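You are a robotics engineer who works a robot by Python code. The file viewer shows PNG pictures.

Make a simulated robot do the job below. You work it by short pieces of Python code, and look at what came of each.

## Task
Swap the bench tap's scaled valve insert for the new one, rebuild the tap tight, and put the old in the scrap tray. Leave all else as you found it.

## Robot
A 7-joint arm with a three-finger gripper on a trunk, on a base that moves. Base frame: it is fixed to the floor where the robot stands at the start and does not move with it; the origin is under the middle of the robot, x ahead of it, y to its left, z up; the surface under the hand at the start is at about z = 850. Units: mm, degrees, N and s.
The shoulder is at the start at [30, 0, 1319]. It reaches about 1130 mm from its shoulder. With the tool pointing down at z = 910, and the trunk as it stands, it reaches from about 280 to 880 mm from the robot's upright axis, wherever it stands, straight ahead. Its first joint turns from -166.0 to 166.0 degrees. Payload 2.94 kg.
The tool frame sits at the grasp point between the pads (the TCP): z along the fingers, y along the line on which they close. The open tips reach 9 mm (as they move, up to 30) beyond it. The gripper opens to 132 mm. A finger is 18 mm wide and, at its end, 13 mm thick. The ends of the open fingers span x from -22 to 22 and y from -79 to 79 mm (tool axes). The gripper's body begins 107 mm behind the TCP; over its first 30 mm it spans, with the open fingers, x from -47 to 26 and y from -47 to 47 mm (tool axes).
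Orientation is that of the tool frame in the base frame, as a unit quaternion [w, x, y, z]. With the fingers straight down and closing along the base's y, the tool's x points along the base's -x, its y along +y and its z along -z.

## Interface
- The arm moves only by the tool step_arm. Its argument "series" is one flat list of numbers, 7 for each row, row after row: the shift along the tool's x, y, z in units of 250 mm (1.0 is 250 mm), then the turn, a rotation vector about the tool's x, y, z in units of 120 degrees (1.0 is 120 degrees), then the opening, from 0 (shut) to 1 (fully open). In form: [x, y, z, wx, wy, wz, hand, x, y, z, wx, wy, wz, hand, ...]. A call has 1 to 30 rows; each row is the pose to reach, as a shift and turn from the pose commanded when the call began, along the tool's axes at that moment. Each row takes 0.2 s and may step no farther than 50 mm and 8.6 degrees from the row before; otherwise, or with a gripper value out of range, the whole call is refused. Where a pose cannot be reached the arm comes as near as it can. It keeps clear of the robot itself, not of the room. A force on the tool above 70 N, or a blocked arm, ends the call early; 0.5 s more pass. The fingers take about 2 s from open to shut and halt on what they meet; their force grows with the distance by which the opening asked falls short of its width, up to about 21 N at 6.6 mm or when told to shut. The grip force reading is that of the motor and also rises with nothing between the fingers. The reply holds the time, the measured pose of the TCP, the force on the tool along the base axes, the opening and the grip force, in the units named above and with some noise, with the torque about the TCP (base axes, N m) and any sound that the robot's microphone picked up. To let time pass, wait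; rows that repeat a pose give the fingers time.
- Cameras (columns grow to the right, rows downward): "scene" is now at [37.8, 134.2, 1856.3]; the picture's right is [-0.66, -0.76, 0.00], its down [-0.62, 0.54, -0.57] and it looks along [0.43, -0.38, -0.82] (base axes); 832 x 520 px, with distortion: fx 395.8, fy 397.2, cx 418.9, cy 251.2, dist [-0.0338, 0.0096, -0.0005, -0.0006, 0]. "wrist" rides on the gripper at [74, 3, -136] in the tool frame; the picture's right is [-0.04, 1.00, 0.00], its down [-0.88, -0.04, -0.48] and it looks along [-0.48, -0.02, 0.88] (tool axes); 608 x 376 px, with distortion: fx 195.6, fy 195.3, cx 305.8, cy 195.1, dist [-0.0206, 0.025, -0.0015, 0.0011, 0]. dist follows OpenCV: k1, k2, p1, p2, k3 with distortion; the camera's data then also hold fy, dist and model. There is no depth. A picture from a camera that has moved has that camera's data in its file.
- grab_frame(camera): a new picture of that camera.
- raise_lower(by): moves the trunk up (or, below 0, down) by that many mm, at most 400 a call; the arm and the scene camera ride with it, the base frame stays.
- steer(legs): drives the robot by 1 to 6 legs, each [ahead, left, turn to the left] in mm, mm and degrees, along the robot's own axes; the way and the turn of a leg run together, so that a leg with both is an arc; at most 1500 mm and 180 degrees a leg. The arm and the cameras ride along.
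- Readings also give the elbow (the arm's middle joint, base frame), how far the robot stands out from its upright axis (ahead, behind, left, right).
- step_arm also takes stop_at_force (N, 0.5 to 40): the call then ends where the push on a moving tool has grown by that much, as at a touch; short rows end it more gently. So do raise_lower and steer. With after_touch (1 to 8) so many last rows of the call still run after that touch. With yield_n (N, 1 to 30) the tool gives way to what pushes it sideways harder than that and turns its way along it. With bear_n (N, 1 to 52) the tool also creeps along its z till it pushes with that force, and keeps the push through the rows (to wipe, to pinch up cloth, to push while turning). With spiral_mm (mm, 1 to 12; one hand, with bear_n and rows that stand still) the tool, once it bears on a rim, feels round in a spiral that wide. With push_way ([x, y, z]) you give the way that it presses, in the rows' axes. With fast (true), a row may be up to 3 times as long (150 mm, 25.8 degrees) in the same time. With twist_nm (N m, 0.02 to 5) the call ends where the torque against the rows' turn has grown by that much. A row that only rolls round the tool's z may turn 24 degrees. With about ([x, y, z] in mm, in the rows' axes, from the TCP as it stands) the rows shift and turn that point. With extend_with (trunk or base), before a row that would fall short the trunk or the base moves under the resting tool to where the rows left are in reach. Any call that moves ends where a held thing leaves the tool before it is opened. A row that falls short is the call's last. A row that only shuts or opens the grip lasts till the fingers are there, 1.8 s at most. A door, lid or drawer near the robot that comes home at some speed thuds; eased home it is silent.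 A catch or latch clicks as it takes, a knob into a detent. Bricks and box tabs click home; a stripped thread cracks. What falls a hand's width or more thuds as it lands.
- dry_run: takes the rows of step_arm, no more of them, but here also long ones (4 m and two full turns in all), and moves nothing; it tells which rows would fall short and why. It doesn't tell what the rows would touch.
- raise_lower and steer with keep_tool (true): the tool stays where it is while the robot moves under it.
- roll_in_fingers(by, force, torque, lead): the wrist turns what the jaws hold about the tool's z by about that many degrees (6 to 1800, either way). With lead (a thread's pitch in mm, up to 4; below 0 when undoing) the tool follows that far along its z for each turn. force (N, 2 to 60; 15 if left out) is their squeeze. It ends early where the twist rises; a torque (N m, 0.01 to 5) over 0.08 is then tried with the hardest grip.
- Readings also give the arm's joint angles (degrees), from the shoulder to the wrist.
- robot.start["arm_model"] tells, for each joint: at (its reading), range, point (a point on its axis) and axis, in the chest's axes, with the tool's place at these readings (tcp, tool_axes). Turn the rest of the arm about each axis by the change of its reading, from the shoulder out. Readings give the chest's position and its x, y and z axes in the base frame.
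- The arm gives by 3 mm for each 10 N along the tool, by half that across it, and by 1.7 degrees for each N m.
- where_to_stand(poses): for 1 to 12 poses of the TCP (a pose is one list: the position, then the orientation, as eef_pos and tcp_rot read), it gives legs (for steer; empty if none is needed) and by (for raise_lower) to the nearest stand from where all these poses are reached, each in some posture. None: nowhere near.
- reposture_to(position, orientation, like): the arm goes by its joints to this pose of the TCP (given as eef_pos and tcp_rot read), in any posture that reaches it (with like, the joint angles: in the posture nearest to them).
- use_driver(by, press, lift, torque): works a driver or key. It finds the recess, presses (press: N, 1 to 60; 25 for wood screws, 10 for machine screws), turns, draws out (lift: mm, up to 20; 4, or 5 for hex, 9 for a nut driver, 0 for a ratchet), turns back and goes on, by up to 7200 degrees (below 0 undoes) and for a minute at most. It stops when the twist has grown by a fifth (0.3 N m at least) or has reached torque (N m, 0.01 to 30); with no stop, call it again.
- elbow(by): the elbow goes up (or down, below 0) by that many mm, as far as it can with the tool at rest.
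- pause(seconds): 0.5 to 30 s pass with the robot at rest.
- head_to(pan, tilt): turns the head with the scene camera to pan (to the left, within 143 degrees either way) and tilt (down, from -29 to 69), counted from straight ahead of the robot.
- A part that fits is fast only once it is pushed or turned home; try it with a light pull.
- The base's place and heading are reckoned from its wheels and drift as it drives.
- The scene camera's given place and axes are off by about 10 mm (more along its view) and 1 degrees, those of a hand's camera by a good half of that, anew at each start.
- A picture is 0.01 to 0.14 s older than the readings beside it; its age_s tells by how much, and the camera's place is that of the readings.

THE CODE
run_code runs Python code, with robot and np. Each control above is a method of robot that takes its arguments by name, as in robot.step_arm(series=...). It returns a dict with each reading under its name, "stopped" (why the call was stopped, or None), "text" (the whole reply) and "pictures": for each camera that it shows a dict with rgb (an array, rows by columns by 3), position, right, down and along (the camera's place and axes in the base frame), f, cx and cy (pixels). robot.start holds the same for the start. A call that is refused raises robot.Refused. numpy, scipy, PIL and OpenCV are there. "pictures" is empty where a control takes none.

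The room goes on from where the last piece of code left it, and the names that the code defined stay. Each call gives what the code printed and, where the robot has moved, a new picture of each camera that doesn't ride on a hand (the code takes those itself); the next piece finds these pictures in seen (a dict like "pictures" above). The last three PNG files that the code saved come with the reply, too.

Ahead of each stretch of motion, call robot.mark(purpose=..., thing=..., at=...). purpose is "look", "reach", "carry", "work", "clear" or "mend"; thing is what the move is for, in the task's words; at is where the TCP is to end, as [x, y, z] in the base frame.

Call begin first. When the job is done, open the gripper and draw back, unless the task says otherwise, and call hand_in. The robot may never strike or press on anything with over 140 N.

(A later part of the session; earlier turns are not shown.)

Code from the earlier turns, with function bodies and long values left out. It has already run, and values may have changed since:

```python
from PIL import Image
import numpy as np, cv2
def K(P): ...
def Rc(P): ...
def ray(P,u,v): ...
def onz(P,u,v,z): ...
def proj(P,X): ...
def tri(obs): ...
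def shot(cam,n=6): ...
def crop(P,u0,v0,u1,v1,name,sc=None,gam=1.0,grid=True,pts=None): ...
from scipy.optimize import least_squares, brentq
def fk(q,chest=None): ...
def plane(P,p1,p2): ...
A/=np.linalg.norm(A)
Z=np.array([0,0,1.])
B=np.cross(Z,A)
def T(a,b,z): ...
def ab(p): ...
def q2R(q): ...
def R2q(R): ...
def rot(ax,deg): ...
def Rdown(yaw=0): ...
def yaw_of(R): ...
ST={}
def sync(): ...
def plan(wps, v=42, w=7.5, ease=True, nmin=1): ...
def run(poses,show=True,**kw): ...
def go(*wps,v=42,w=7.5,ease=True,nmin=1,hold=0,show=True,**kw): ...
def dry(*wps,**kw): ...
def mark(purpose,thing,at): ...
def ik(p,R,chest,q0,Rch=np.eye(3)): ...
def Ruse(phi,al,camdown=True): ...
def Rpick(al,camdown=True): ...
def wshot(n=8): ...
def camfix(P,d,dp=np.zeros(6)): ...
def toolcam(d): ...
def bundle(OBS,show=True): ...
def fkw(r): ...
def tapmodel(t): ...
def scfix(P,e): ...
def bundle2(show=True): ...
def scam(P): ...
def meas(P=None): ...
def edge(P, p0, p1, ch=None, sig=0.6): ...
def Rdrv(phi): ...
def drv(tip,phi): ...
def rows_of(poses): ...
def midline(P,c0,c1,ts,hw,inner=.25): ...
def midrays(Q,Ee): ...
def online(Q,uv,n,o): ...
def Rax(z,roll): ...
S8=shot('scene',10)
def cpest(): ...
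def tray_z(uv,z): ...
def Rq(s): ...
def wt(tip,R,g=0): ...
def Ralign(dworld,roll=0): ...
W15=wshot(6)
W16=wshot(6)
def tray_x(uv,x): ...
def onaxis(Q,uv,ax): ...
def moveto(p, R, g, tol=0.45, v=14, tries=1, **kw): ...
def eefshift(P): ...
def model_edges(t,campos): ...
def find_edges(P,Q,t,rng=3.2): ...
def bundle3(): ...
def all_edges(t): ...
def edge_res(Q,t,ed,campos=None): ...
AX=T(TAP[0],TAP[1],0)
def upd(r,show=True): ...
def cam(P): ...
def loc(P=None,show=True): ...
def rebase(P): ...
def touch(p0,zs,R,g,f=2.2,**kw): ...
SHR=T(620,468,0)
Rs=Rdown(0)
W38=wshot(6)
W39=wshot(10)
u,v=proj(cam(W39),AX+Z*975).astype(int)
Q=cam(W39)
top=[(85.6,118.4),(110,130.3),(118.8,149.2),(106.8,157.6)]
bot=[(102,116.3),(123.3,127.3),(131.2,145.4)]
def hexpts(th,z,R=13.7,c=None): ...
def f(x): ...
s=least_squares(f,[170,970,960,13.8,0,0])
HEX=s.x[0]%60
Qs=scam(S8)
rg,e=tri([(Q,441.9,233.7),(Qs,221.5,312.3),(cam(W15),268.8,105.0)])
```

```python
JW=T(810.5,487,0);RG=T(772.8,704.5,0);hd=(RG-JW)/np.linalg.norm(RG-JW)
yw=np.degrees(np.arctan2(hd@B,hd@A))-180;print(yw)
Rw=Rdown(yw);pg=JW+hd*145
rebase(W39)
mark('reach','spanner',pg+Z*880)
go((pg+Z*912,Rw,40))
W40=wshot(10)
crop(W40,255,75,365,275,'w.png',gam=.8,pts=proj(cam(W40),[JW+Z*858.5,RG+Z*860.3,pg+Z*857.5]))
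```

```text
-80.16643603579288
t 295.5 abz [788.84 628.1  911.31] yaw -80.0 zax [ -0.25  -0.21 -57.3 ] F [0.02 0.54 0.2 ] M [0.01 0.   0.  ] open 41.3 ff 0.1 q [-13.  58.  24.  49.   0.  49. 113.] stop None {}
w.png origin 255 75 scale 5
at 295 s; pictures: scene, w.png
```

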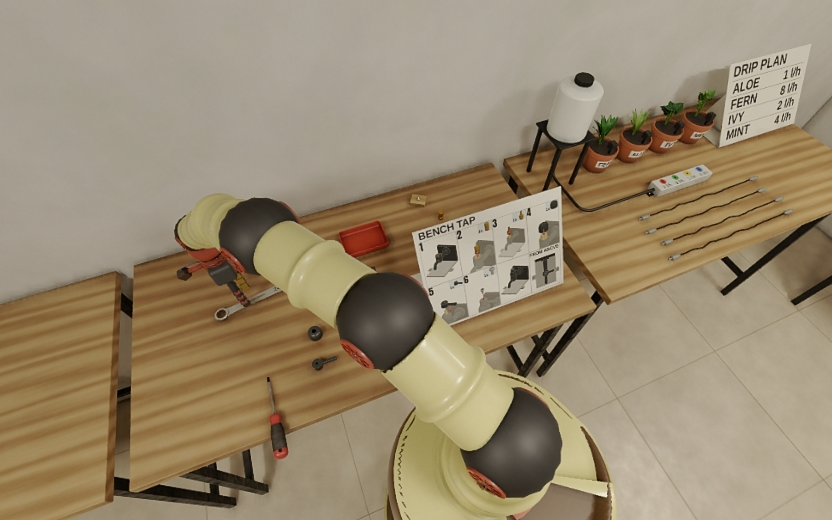

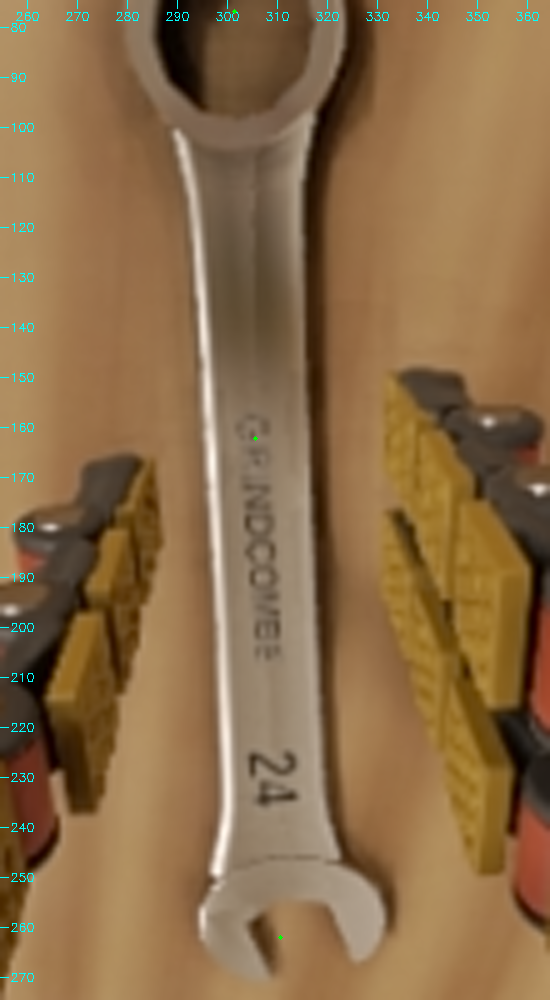

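```python
Q=cam(W40);cs=[]
for v,l,r_ in ((120,292.3,315.4),(140,294.5,315.6),(160,296,316.6),(180,297,317.6),(200,297.9,318.6),(220,298.5,319.6)):
    el=edge(W40,(l-3,v),(l+1.5,v),ch=[0,0,1]);er=edge(W40,(r_-3,v),(r_+3,v),ch=[0,0,1])
    a,b=onz(Q,*el,856),onz(Q,*er,856);cs.append((a+b)/2);print(v,el[0].round(1),er[0].round(1),ab(cs[-1]),np.linalg.norm(a-b).round(1))
cs=np.array(cs);c=cs.mean(0);hd=np.linalg.svd(cs-c)[2][0];hd*=np.sign(hd@B)
yw=np.degrees(np.arctan2(hd@B,hd@A))-180;Rw=Rdown(yw);pg=c+hd*((pg-c)@hd);pg[2]=0;print(yw,ab(pg))
sync()
go((pg+Z*885,Rw,32),v=12)
r=touch(pg,np.arange(883.5,874,-1.0),Rw,32)
W41=wshot(6)
crop(W41,255,75,365,295,'w.png',gam=.8)
```

```text
120 292.9 315.0 [779.09 670.41 856.  ] 20.8
140 294.3 315.6 [782.3  652.05 856.  ] 21.0
160 295.5 316.4 [785.84 631.82 856.  ] 21.6
180 296.6 317.0 [789.58 609.38 856.  ] 22.3
200 297.9 317.7 [793.93 584.38 856.  ] 22.9
220 298.5 318.8 [798.62 556.27 856.  ] 24.9
-80.29357110363031 [786.08 629.93   0.  ]
t 297.4 abz [784.79 629.73 884.47] yaw -80.1 zax [  0.22  -0.   -57.3 ] F [-0.26  0.12  0.2 ] M [-0.02  0.02  0.  ] open 31.4 ff 0.0 q [-13.  60.  24.  48.  -0.  47. 113.] stop None {}
t 299.2 abz [783.87 629.78 879.51] yaw -80.1 zax [  0.2    0.09 -57.3 ] F [-0.25 -0.2   0.8 ] M [0.04 0.05 0.05] open 32.7 ff 0.1 q [-13.  61.  24.  48.   0.  46. 113.] stop stopped in row 6: the force on the tool changed by as much as was asked; the commanded pose now lies on the row's line, as far along as the tool got {}
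w.png origin 255 75 scale 5
at 299 s; pictures: scene, w.png
```

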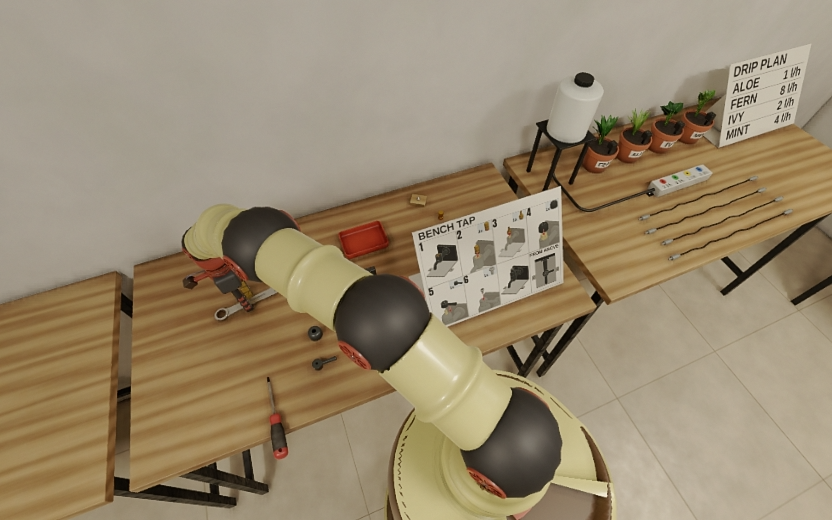

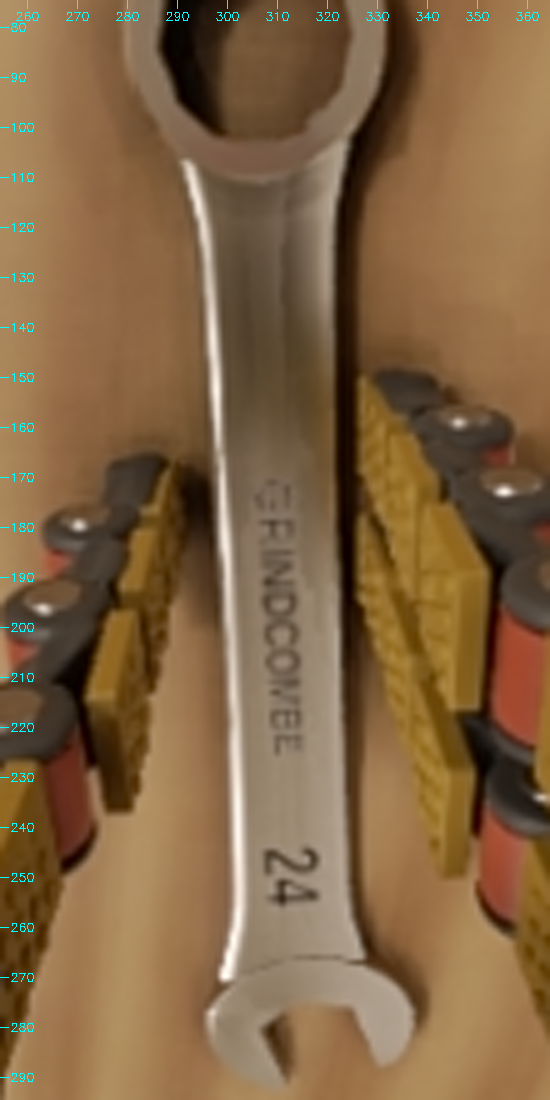

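```python
p=ST['cp']+Rw[:,1]*1.2+Z*.5
run([(p,Rw,32),(p,Rw,0),(p,Rw,0)])
WRPICK=(ST['p'].copy(),ST['R'].copy());W42=wshot(10)
mark('carry','spanner to the headgear',AX+T(-38,140,990))
go((ST['cp']+Z*14,Rw,0),v=4,hold=4)
W43=wshot(12)
crop(W42,280,235,350,302,'w.png',gam=.8);crop(W43,280,235,350,302,'w2.png',gam=.8)
im=np.hstack([P['rgb'][50:300,260:360] for P in (W42,W43)])
Image.fromarray(im.astype(np.uint8)).resize((800,1000),Image.BICUBIC).save('w3.png')
```

```text
t 300.9 abz [784.6  630.03 879.24] yaw -80.5 zax [  0.14  -0.04 -57.3 ] F [ 0.36  0.77 -0.1 ] M [-0.01 -0.07  0.02] open 22.9 ff 20.7 q [-13.  61.  24.  48.  -0.  47. 113.] stop None {'mean force': [-0.09, 0.3, 0.15]}
t 303.0 abz [784.22 630.33 893.82] yaw -80.6 zax [ -0.11  -0.05 -57.3 ] F [-0.75  1.22 -3.  ] M [0.16 0.06 0.03] open 22.9 ff 20.9 q [-13.  60.  24.  49.   0.  48. 113.] stop None {'mean force': [-0.23, 0.08, -3.09]}
w.png origin 280 235 scale 16
w2.png origin 280 235 scale 16
at 303 s; pictures: scene, w.png, w2.png, w3.png
```

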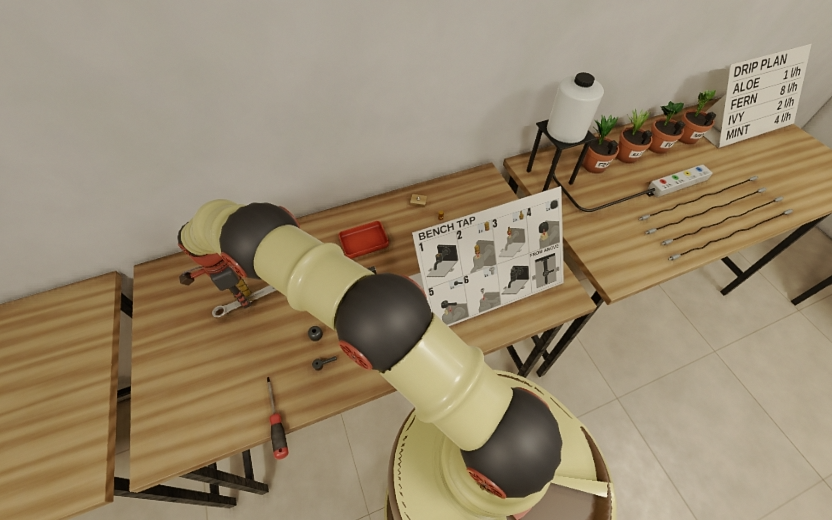

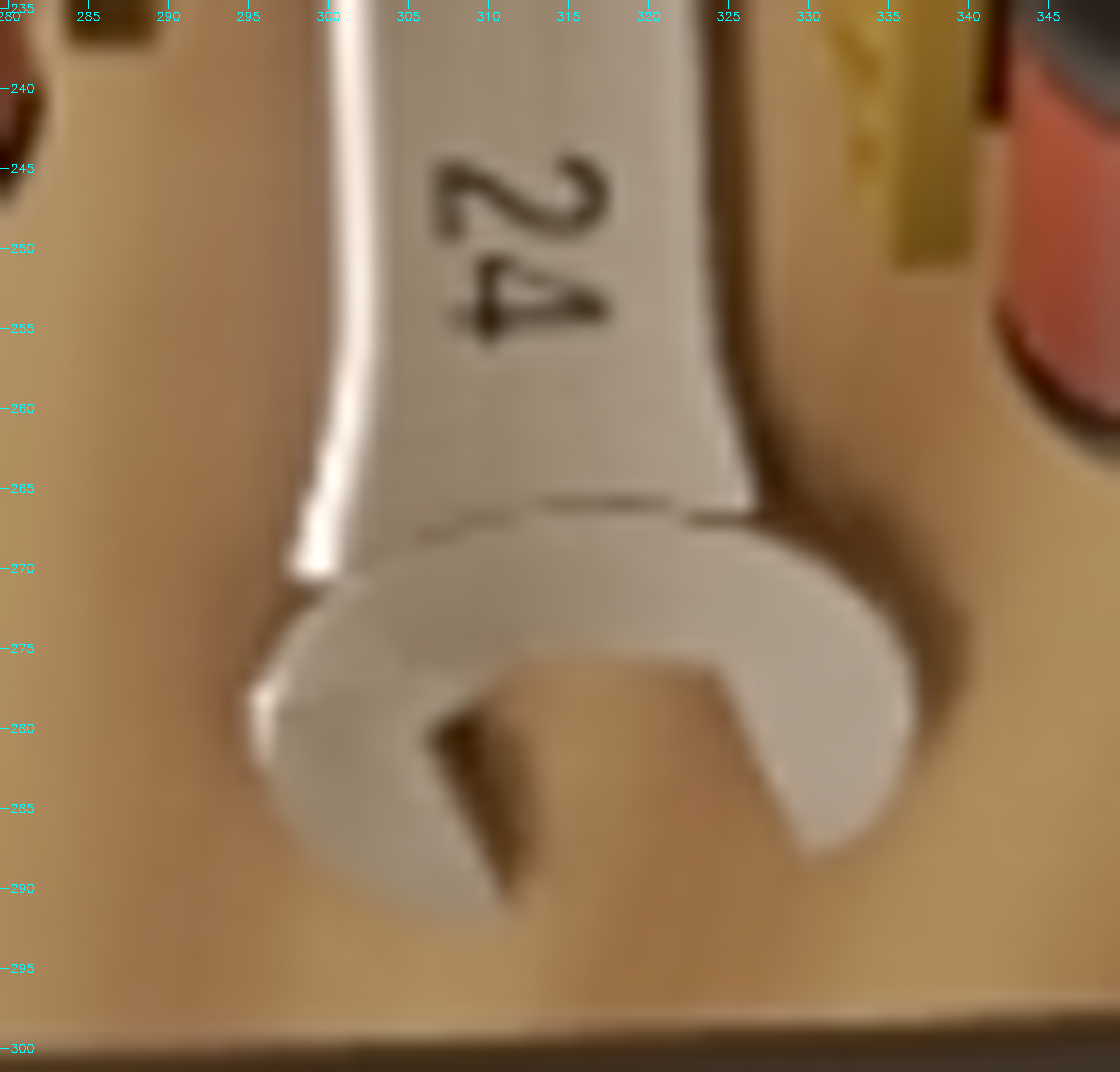

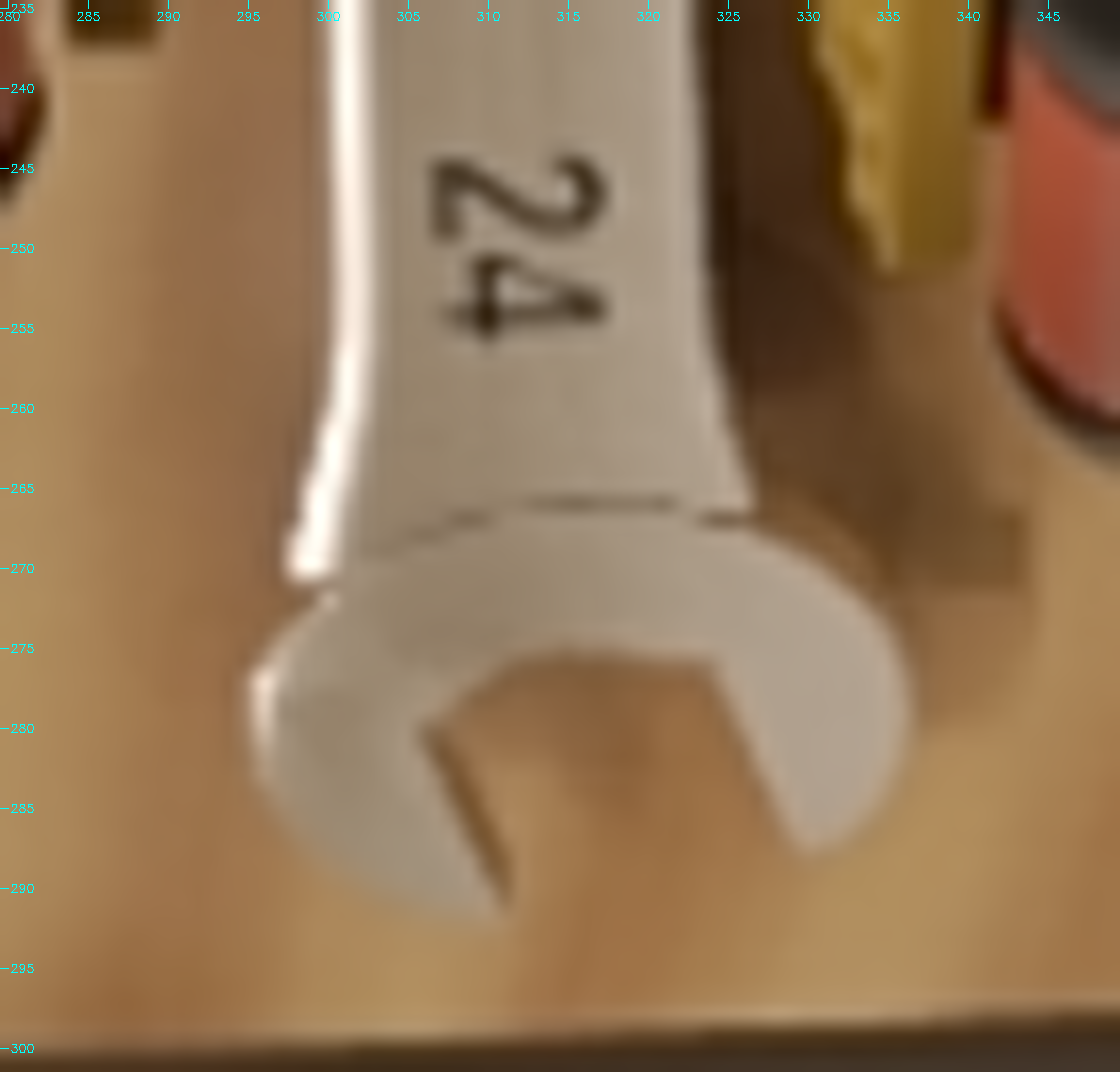

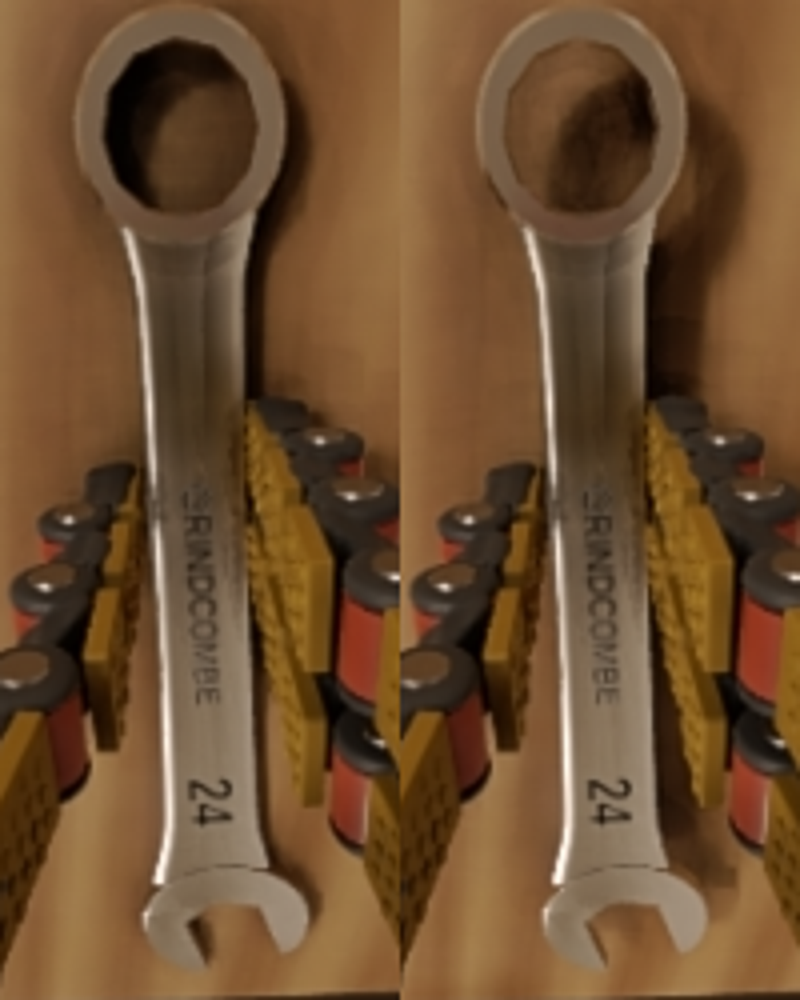

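```python
Q=cam(W42)
for a,b in (((311.1,291.3),(300.7,246.5)),((329.8,287.6),(305.7,255.8)),((306,280.4),(313,242.6)),((324.1,276.1),(318.4,251.7))):
    X,e=tri([(Q,*a),(cam(W39),*b)]);print(ab(X),e)
def jaw(z,px=((305.8,280.3),(310.9,291.3),(323.8,276.1),(329.5,287.6),(313.3,275.7))):
    l0,l1,r0,r1,th=[tray_z(p,z) for p in px]
    d=(l1-l0)+(r1-r0);d/=np.linalg.norm(d);n=np.array([d[1],-d[0],0]);n*=np.sign(n[1])
    w=((r0+r1-l0-l1)/2)@n;m=(l0+r0)/2
    return l0,l1,r0,r1,th,d,n,w,m
for z in (20,22,24):
    l0,l1,r0,r1,th,d,n,w,m=jaw(z);print(z,l0,l1,r0,r1,'w',round(w,2),'dir',np.degrees(np.arctan2(d[1],-d[0])).round(1),'throat',((th-m)@d).round(1),'len',((l1-m)@d).round(1),((r1-m)@d).round(1))
```

```text
[808.07 468.76 857.91] [array([0.43, 0.56]), array([ 0.18, -0.47])]
[831.02 478.23 857.44] [array([0.33, 0.41]), array([ 0.12, -0.34])]
[798.79 489.69 857.78] [array([0.32, 0.4 ]), array([ 0.14, -0.33])]
[819.8  500.38 858.05] [array([0.25, 0.3 ]), array([ 0.09, -0.24])]
20 [-137.67   -9.71   20.  ] [-159.53   -4.24   20.  ] [-131.32   12.5    20.  ] [-153.63   19.63   20.  ] w 23.84 dir 15.9 throat -5.0 len 22.5 23.4
22 [-140.27   -9.82   22.  ] [-162.41   -4.28   22.  ] [-133.85   12.68   22.  ] [-156.44   19.89   22.  ] w 24.14 dir 15.9 throat -5.0 len 22.8 23.7
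24 [-142.88   -9.93   24.  ] [-165.29   -4.32   24.  ] [-136.37   12.85   24.  ] [-159.25   20.15   24.  ] w 24.43 dir 15.9 throat -5.1 len 23.1 24.0
at 303 s; pictures: none, as the robot has not moved
```

```python
l0,l1,r0,r1,th,JD,JN,w,m=jaw(21.8);JC=m+10.5*JD;JC[2]=0;JOFF=np.degrees(np.arctan2(JD[1],-JD[0]))
JPTS=np.array([l0,l1,r0,r1,th])
def wpose(jdir,back=0,z=991.8,lat=0):
    R=Rdown(jdir-JOFF);return AX+Z*z-R@(JC+back*JD+lat*JN),R
jd=HEX-60
pp,Rj=wpose(jd,33,z=994);print(ab(pp),yaw_of(Rj))
wps=[(T(760,615,965),Rdown(-79),0),(T(640,535,1010),Rdown(-76.5),0),(pp,Rj,0)]
go(*wps,v=30)
W44=loc(wshot(12));tp,tR=W44['tcp'],meas(W44)[1]
crop(W44,270,230,360,302,'w.png',gam=.7,pts=proj(cam(W44),np.vstack([hexpts(HEX,971.8,13.6),tp+JPTS@tR.T])))
S44=shot('scene',8);crop(S44,300,260,400,350,'s1.png',gam=.8)
```

```text
[545.98 490.48 994.  ] -75.29581951599368
t 306.2 abz [544.96 491.54 995.54] yaw -75.8 zax [  0.17  -0.19 -57.3 ] F [ 0.34  0.55 -3.5 ] M [0.16 0.08 0.  ] open 22.9 ff 21.3 q [-15.  14.  44.  97.  -0.  25. 111.] stop None {}
loc [545.15 491.59 995.5 ] vs readings [ 0.19  0.04 -0.04] n 5 sd [0.51 0.61 0.61]
w.png origin 270 230 scale 15
s1.png origin 300 260 scale 12
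at 306 s; pictures: scene, w.png, s1.png
```

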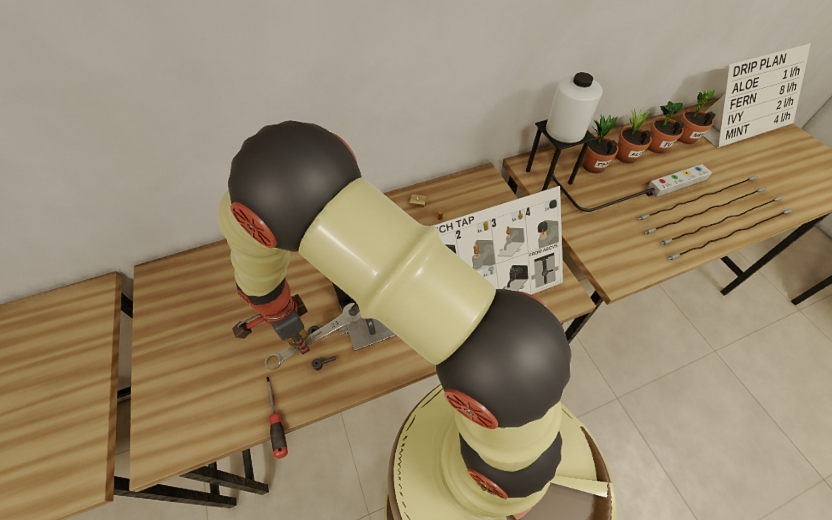

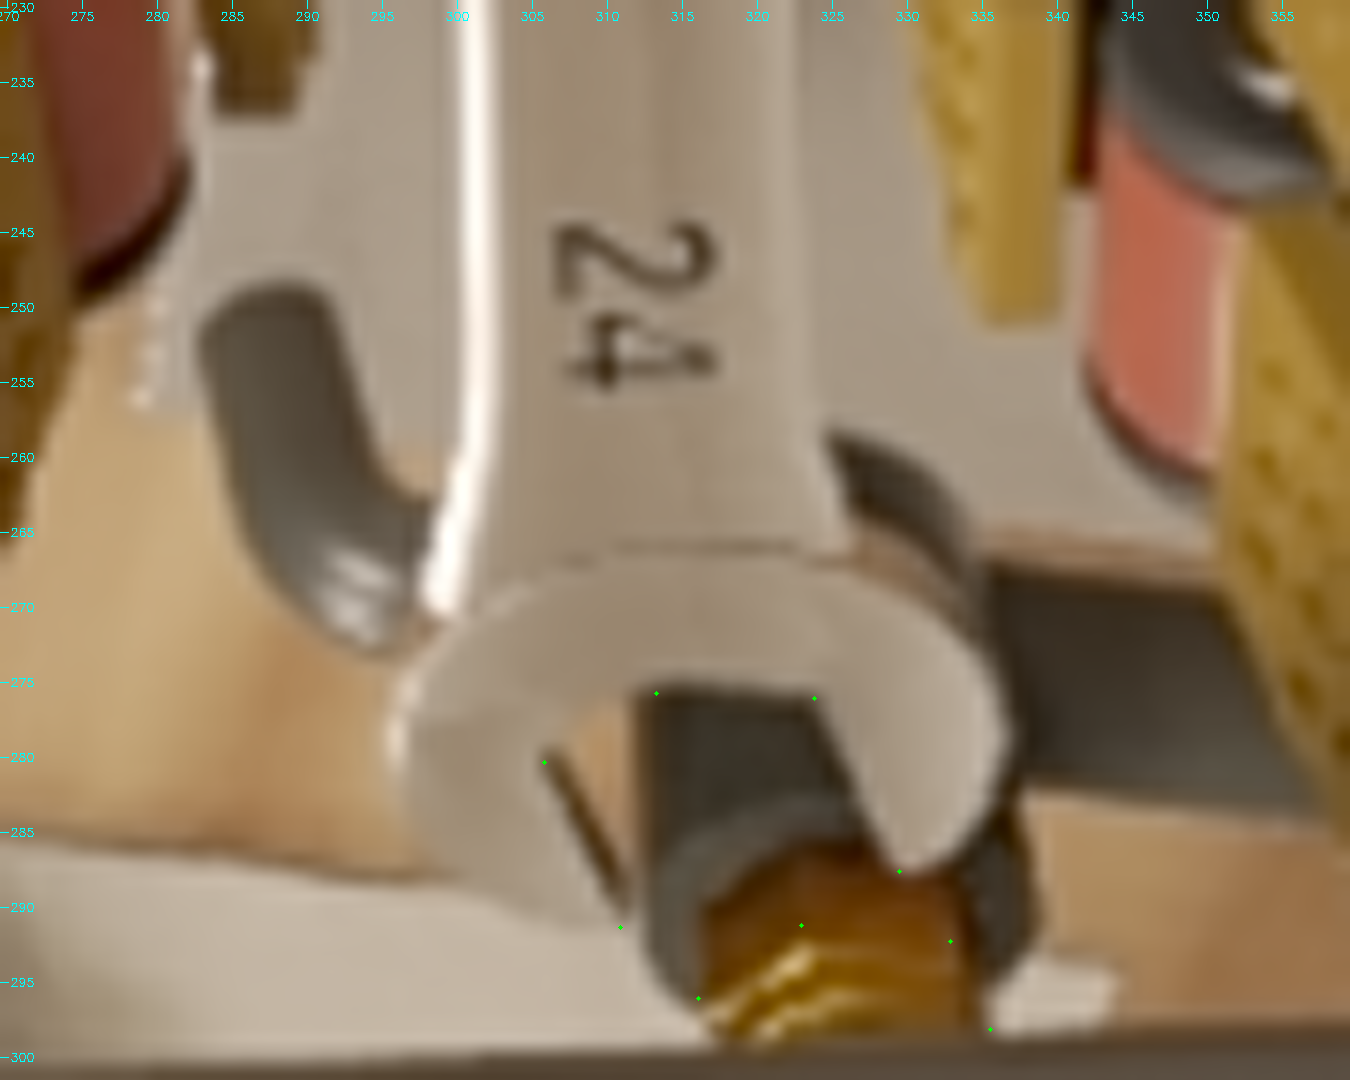

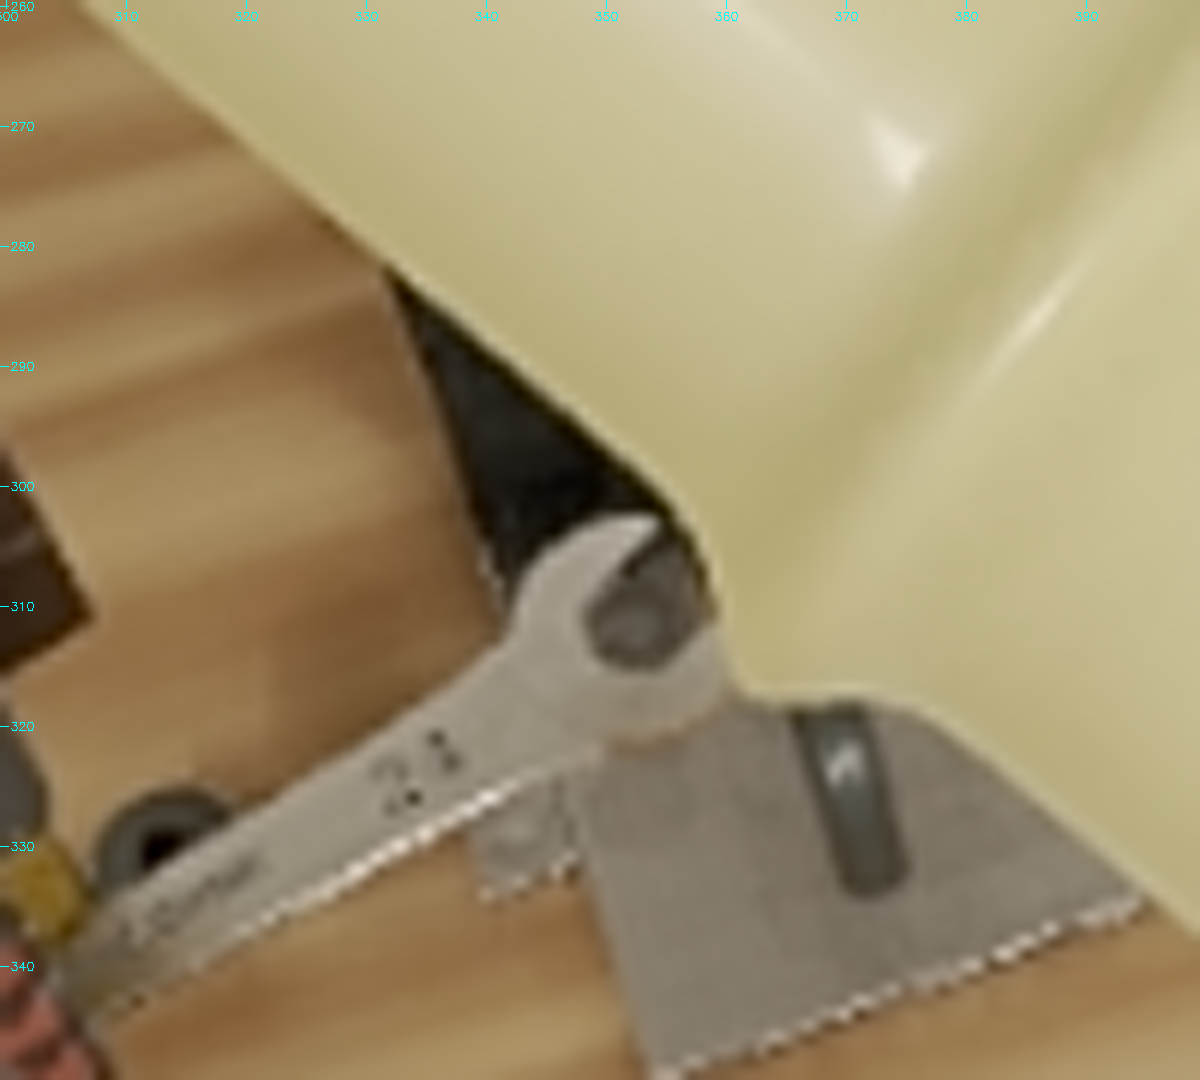

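```python
print(proj(cam(W44),[AX+Z*955,AX+Z*960.6]))
def jawerr(tp,tR):
    j=tp+tR@JC-AX;d=tR@JD;n=tR@JN;return -(j[:2]@d[:2]),j[:2]@n[:2],np.degrees(np.arctan2(d@B,d@A))
bk,lat,dirn=jawerr(tp,tR);print(bk,lat,dirn,jd,'jaw z',(tp+tR@(JC+np.array([0,0,29.7])))[2])
ST['cp']=tp.copy();ST['cR']=tR.copy()
mark('reach','headgear hex',wpose(jd,0)[0])
ps=[(*wpose(jd,b,z=992.6,lat=0.2),0) for b in (30,26,22,19,16,13,10.5,8,6,4,2,0.5,-1,-2)]
r=run(ps,stop_at_force=5)
W45=loc(wshot(12));tp,tR=W45['tcp'],meas(W45)[1];print(jawerr(tp,tR))
crop(W45,270,230,360,302,'w.png',gam=.7,pts=proj(cam(W45),np.vstack([hexpts(HEX,971.8,13.6),tp+JPTS@tR.T])))
```

```text
[[324.63 286.11]
 [325.02 289.65]]
34.69063268452261 -1.733065410489166 -59.90230686551871 -59.38943935910618 jaw z 966.3794822528037
t 307.7 abz [550.13 481.33 991.52] yaw -75.3 zax [  0.06  -0.1  -57.3 ] F [-1.61  0.06 -1.9 ] M [0.1  0.02 0.03] open 22.9 ff 21.0 q [-14.  14.  44.  97.  -0.  25. 109.] stop stopped in row 5: the force on the tool changed by as much as was asked; the commanded pose now lies on the row's line, as far along as the tool got {}
loc [550.13 481.68 991.15] vs readings [-0.01  0.35 -0.37] n 2 sd [0.7  0.67 0.65]
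(np.float64(23.32006992856031), np.float64(-0.9318749666900863), np.float64(-59.39788329261082))
w.png origin 270 230 scale 15
at 308 s; pictures: scene, w.png
```

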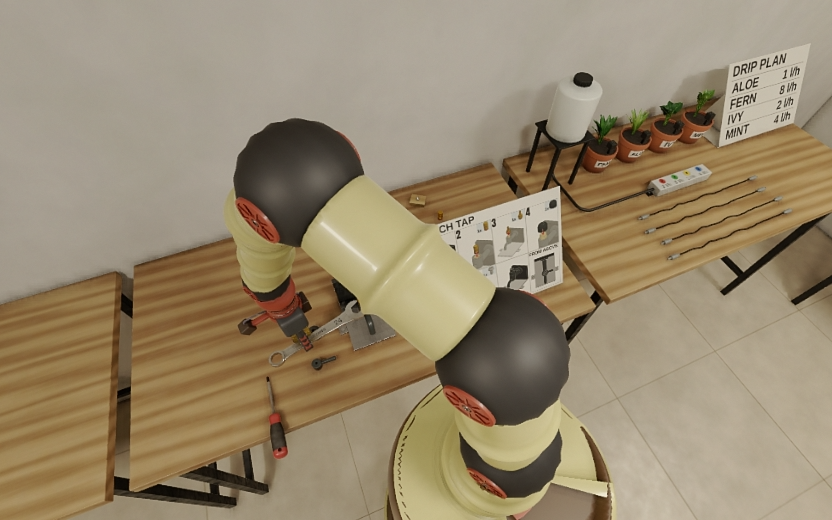

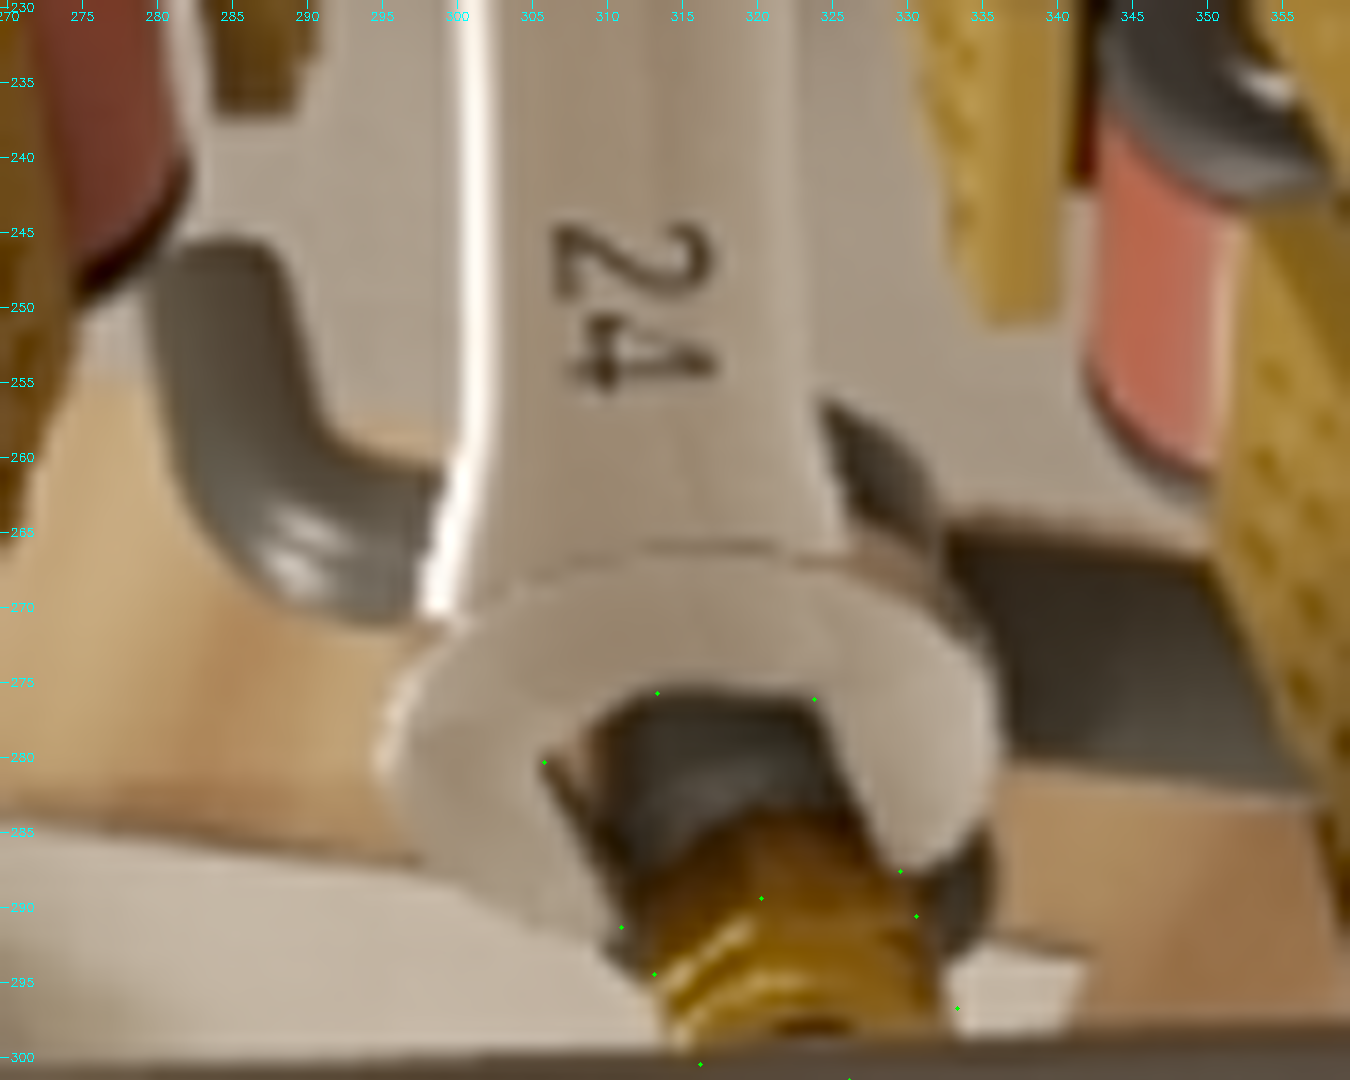

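```python
ST['cp']=tp.copy();ST['cR']=tR.copy()
ps=[(*wpose(jd,b,z=993.8,lat=-0.6),0) for b in (24,23,21.5,20,18.5,17,15,13,10.5,8,6,4,2,0.5,-1,-2)]
r=run(ps,stop_at_force=5)
W46=loc(wshot(12));tp,tR=W46['tcp'],meas(W46)[1];print(jawerr(tp,tR))
crop(W46,270,230,360,302,'w.png',gam=.7,pts=proj(cam(W46),np.vstack([hexpts(HEX,971.8,13.6),tp+JPTS@tR.T])))
```

```text
t 311.1 abz [564.39 461.45 995.29] yaw -75.5 zax [ -0.36   0.33 -57.3 ] F [-2.67  3.29 -2.  ] M [ 0.11  0.08 -0.25] open 22.9 ff 21.0 q [-10.  14.  44.  97.   1.  26. 104.] stop None {}
loc [564.39 461.45 995.29] vs readings [0. 0. 0.] n 0 sd [0.7 0.7 0.7]
(np.float64(-1.2273482915473861), np.float64(0.5690391550611047), np.float64(-59.59206790107151))
w.png origin 270 230 scale 15
at 311 s; pictures: scene, w.png
```

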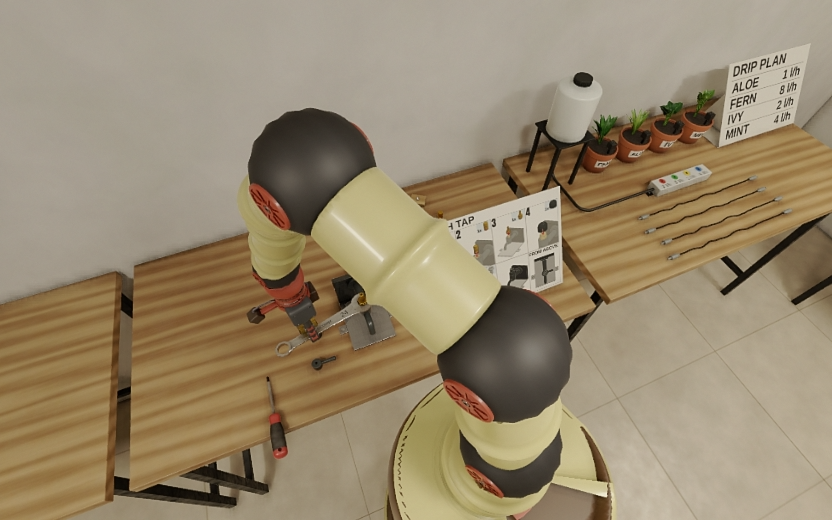

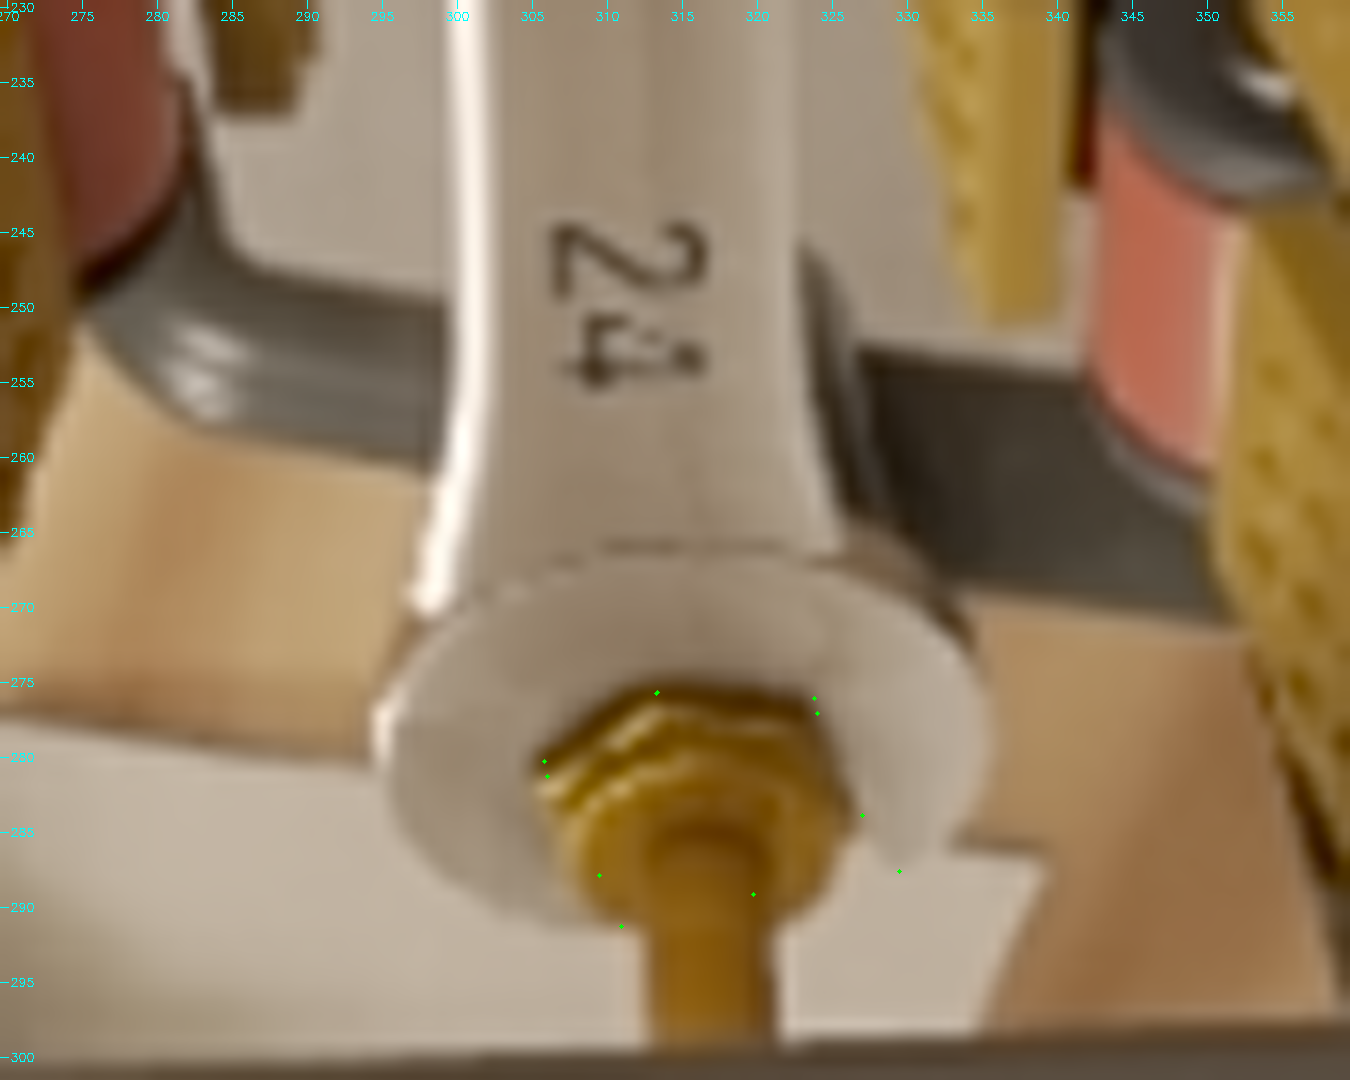

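```python
def turnpose(p,R,deg,dz=0,c=None):
    c=AX if c is None else c;M=rot(Z,deg);return c+M@(p-c)+Z*dz,M@R
def axtorque(r):
    F=np.array(r.get('mean force',r['force']));d=(ST['p']-AX)/1000
    return -(d[0]*F[1]-d[1]*F[0]+r['torque'][2])
P0=ST['cp']-ST['cR']@JD*0.6;R0=ST['cR'].copy()
mark('work','headgear',turnpose(P0,R0,45)[0])
ang=0;hist=[]
for i in range(12):
    ang+=1.5
    r=run([(*turnpose(P0,R0,ang-.75),0),(*turnpose(P0,R0,ang),0)],show=False)
    tq=axtorque(r);hist.append(tq);print(ang,'tq %.2f'%tq,'F',ab(r['force']),'M',ab(r['torque']),'open',r['opening'],'yaw %.1f'%yaw_of(ST['R']),r['stopped'],r.get('sound'),r['time_s'])
    if r['stopped'] or abs(tq)>5.2 or (max(hist)>.8 and tq<max(hist)*.85): break
W47=wshot(8)
crop(W47,270,230,360,302,'w.png',gam=.7)
```

```text
1.5 tq -0.07 F [-3.69  2.29 -2.8 ] M [ 0.07  0.06 -0.35] open 22.9 yaw -74.1 None None 311.9
3.0 tq 0.05 F [-1.98  1.1  -1.2 ] M [ 0.04  0.01 -0.27] open 22.9 yaw -72.4 None None 312.7
4.5 tq 0.03 F [-1.96  2.8  -1.4 ] M [ 0.04 -0.03 -0.16] open 22.9 yaw -70.6 None None 313.4
6.0 tq 0.08 F [-1.95  2.49 -2.  ] M [ 0.04 -0.03 -0.21] open 22.9 yaw -69.3 None None 314.1
7.5 tq 0.03 F [-2.    0.56 -2.1 ] M [ 0.11  0.06 -0.27] open 22.9 yaw -67.9 None None 315.0
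9.0 tq 0.01 F [-2.75  2.63 -0.9 ] M [ 0.15 -0.01 -0.21] open 22.9 yaw -66.3 None None 315.7
10.5 tq 0.02 F [-2.92  1.93 -0.8 ] M [-0.01 -0.06 -0.28] open 22.9 yaw -64.7 None None 316.5
12.0 tq -0.03 F [-3.89  2.86 -0.8 ] M [ 0.01  0.   -0.29] open 22.9 yaw -63.4 None None 317.2
13.5 tq 0.15 F [-1.66  2.27 -2.8 ] M [ 0.02  0.02 -0.2 ] open 22.9 yaw -61.7 None None 318.0
15.0 tq 0.14 F [-1.51  2.75 -2.7 ] M [ 0.18  0.06 -0.13] open 22.9 yaw -60.3 None None 318.7
16.5 tq -0.05 F [-1.98  1.1  -2.  ] M [ 0.13  0.07 -0.11] open 22.9 yaw -58.7 None None 319.4
18.0 tq 0.03 F [-2.15  1.57 -2.8 ] M [ 0.12  0.08 -0.17] open 22.9 yaw -57.3 None None 320.3
w.png origin 270 230 scale 15
at 320 s; pictures: scene, w.png
```

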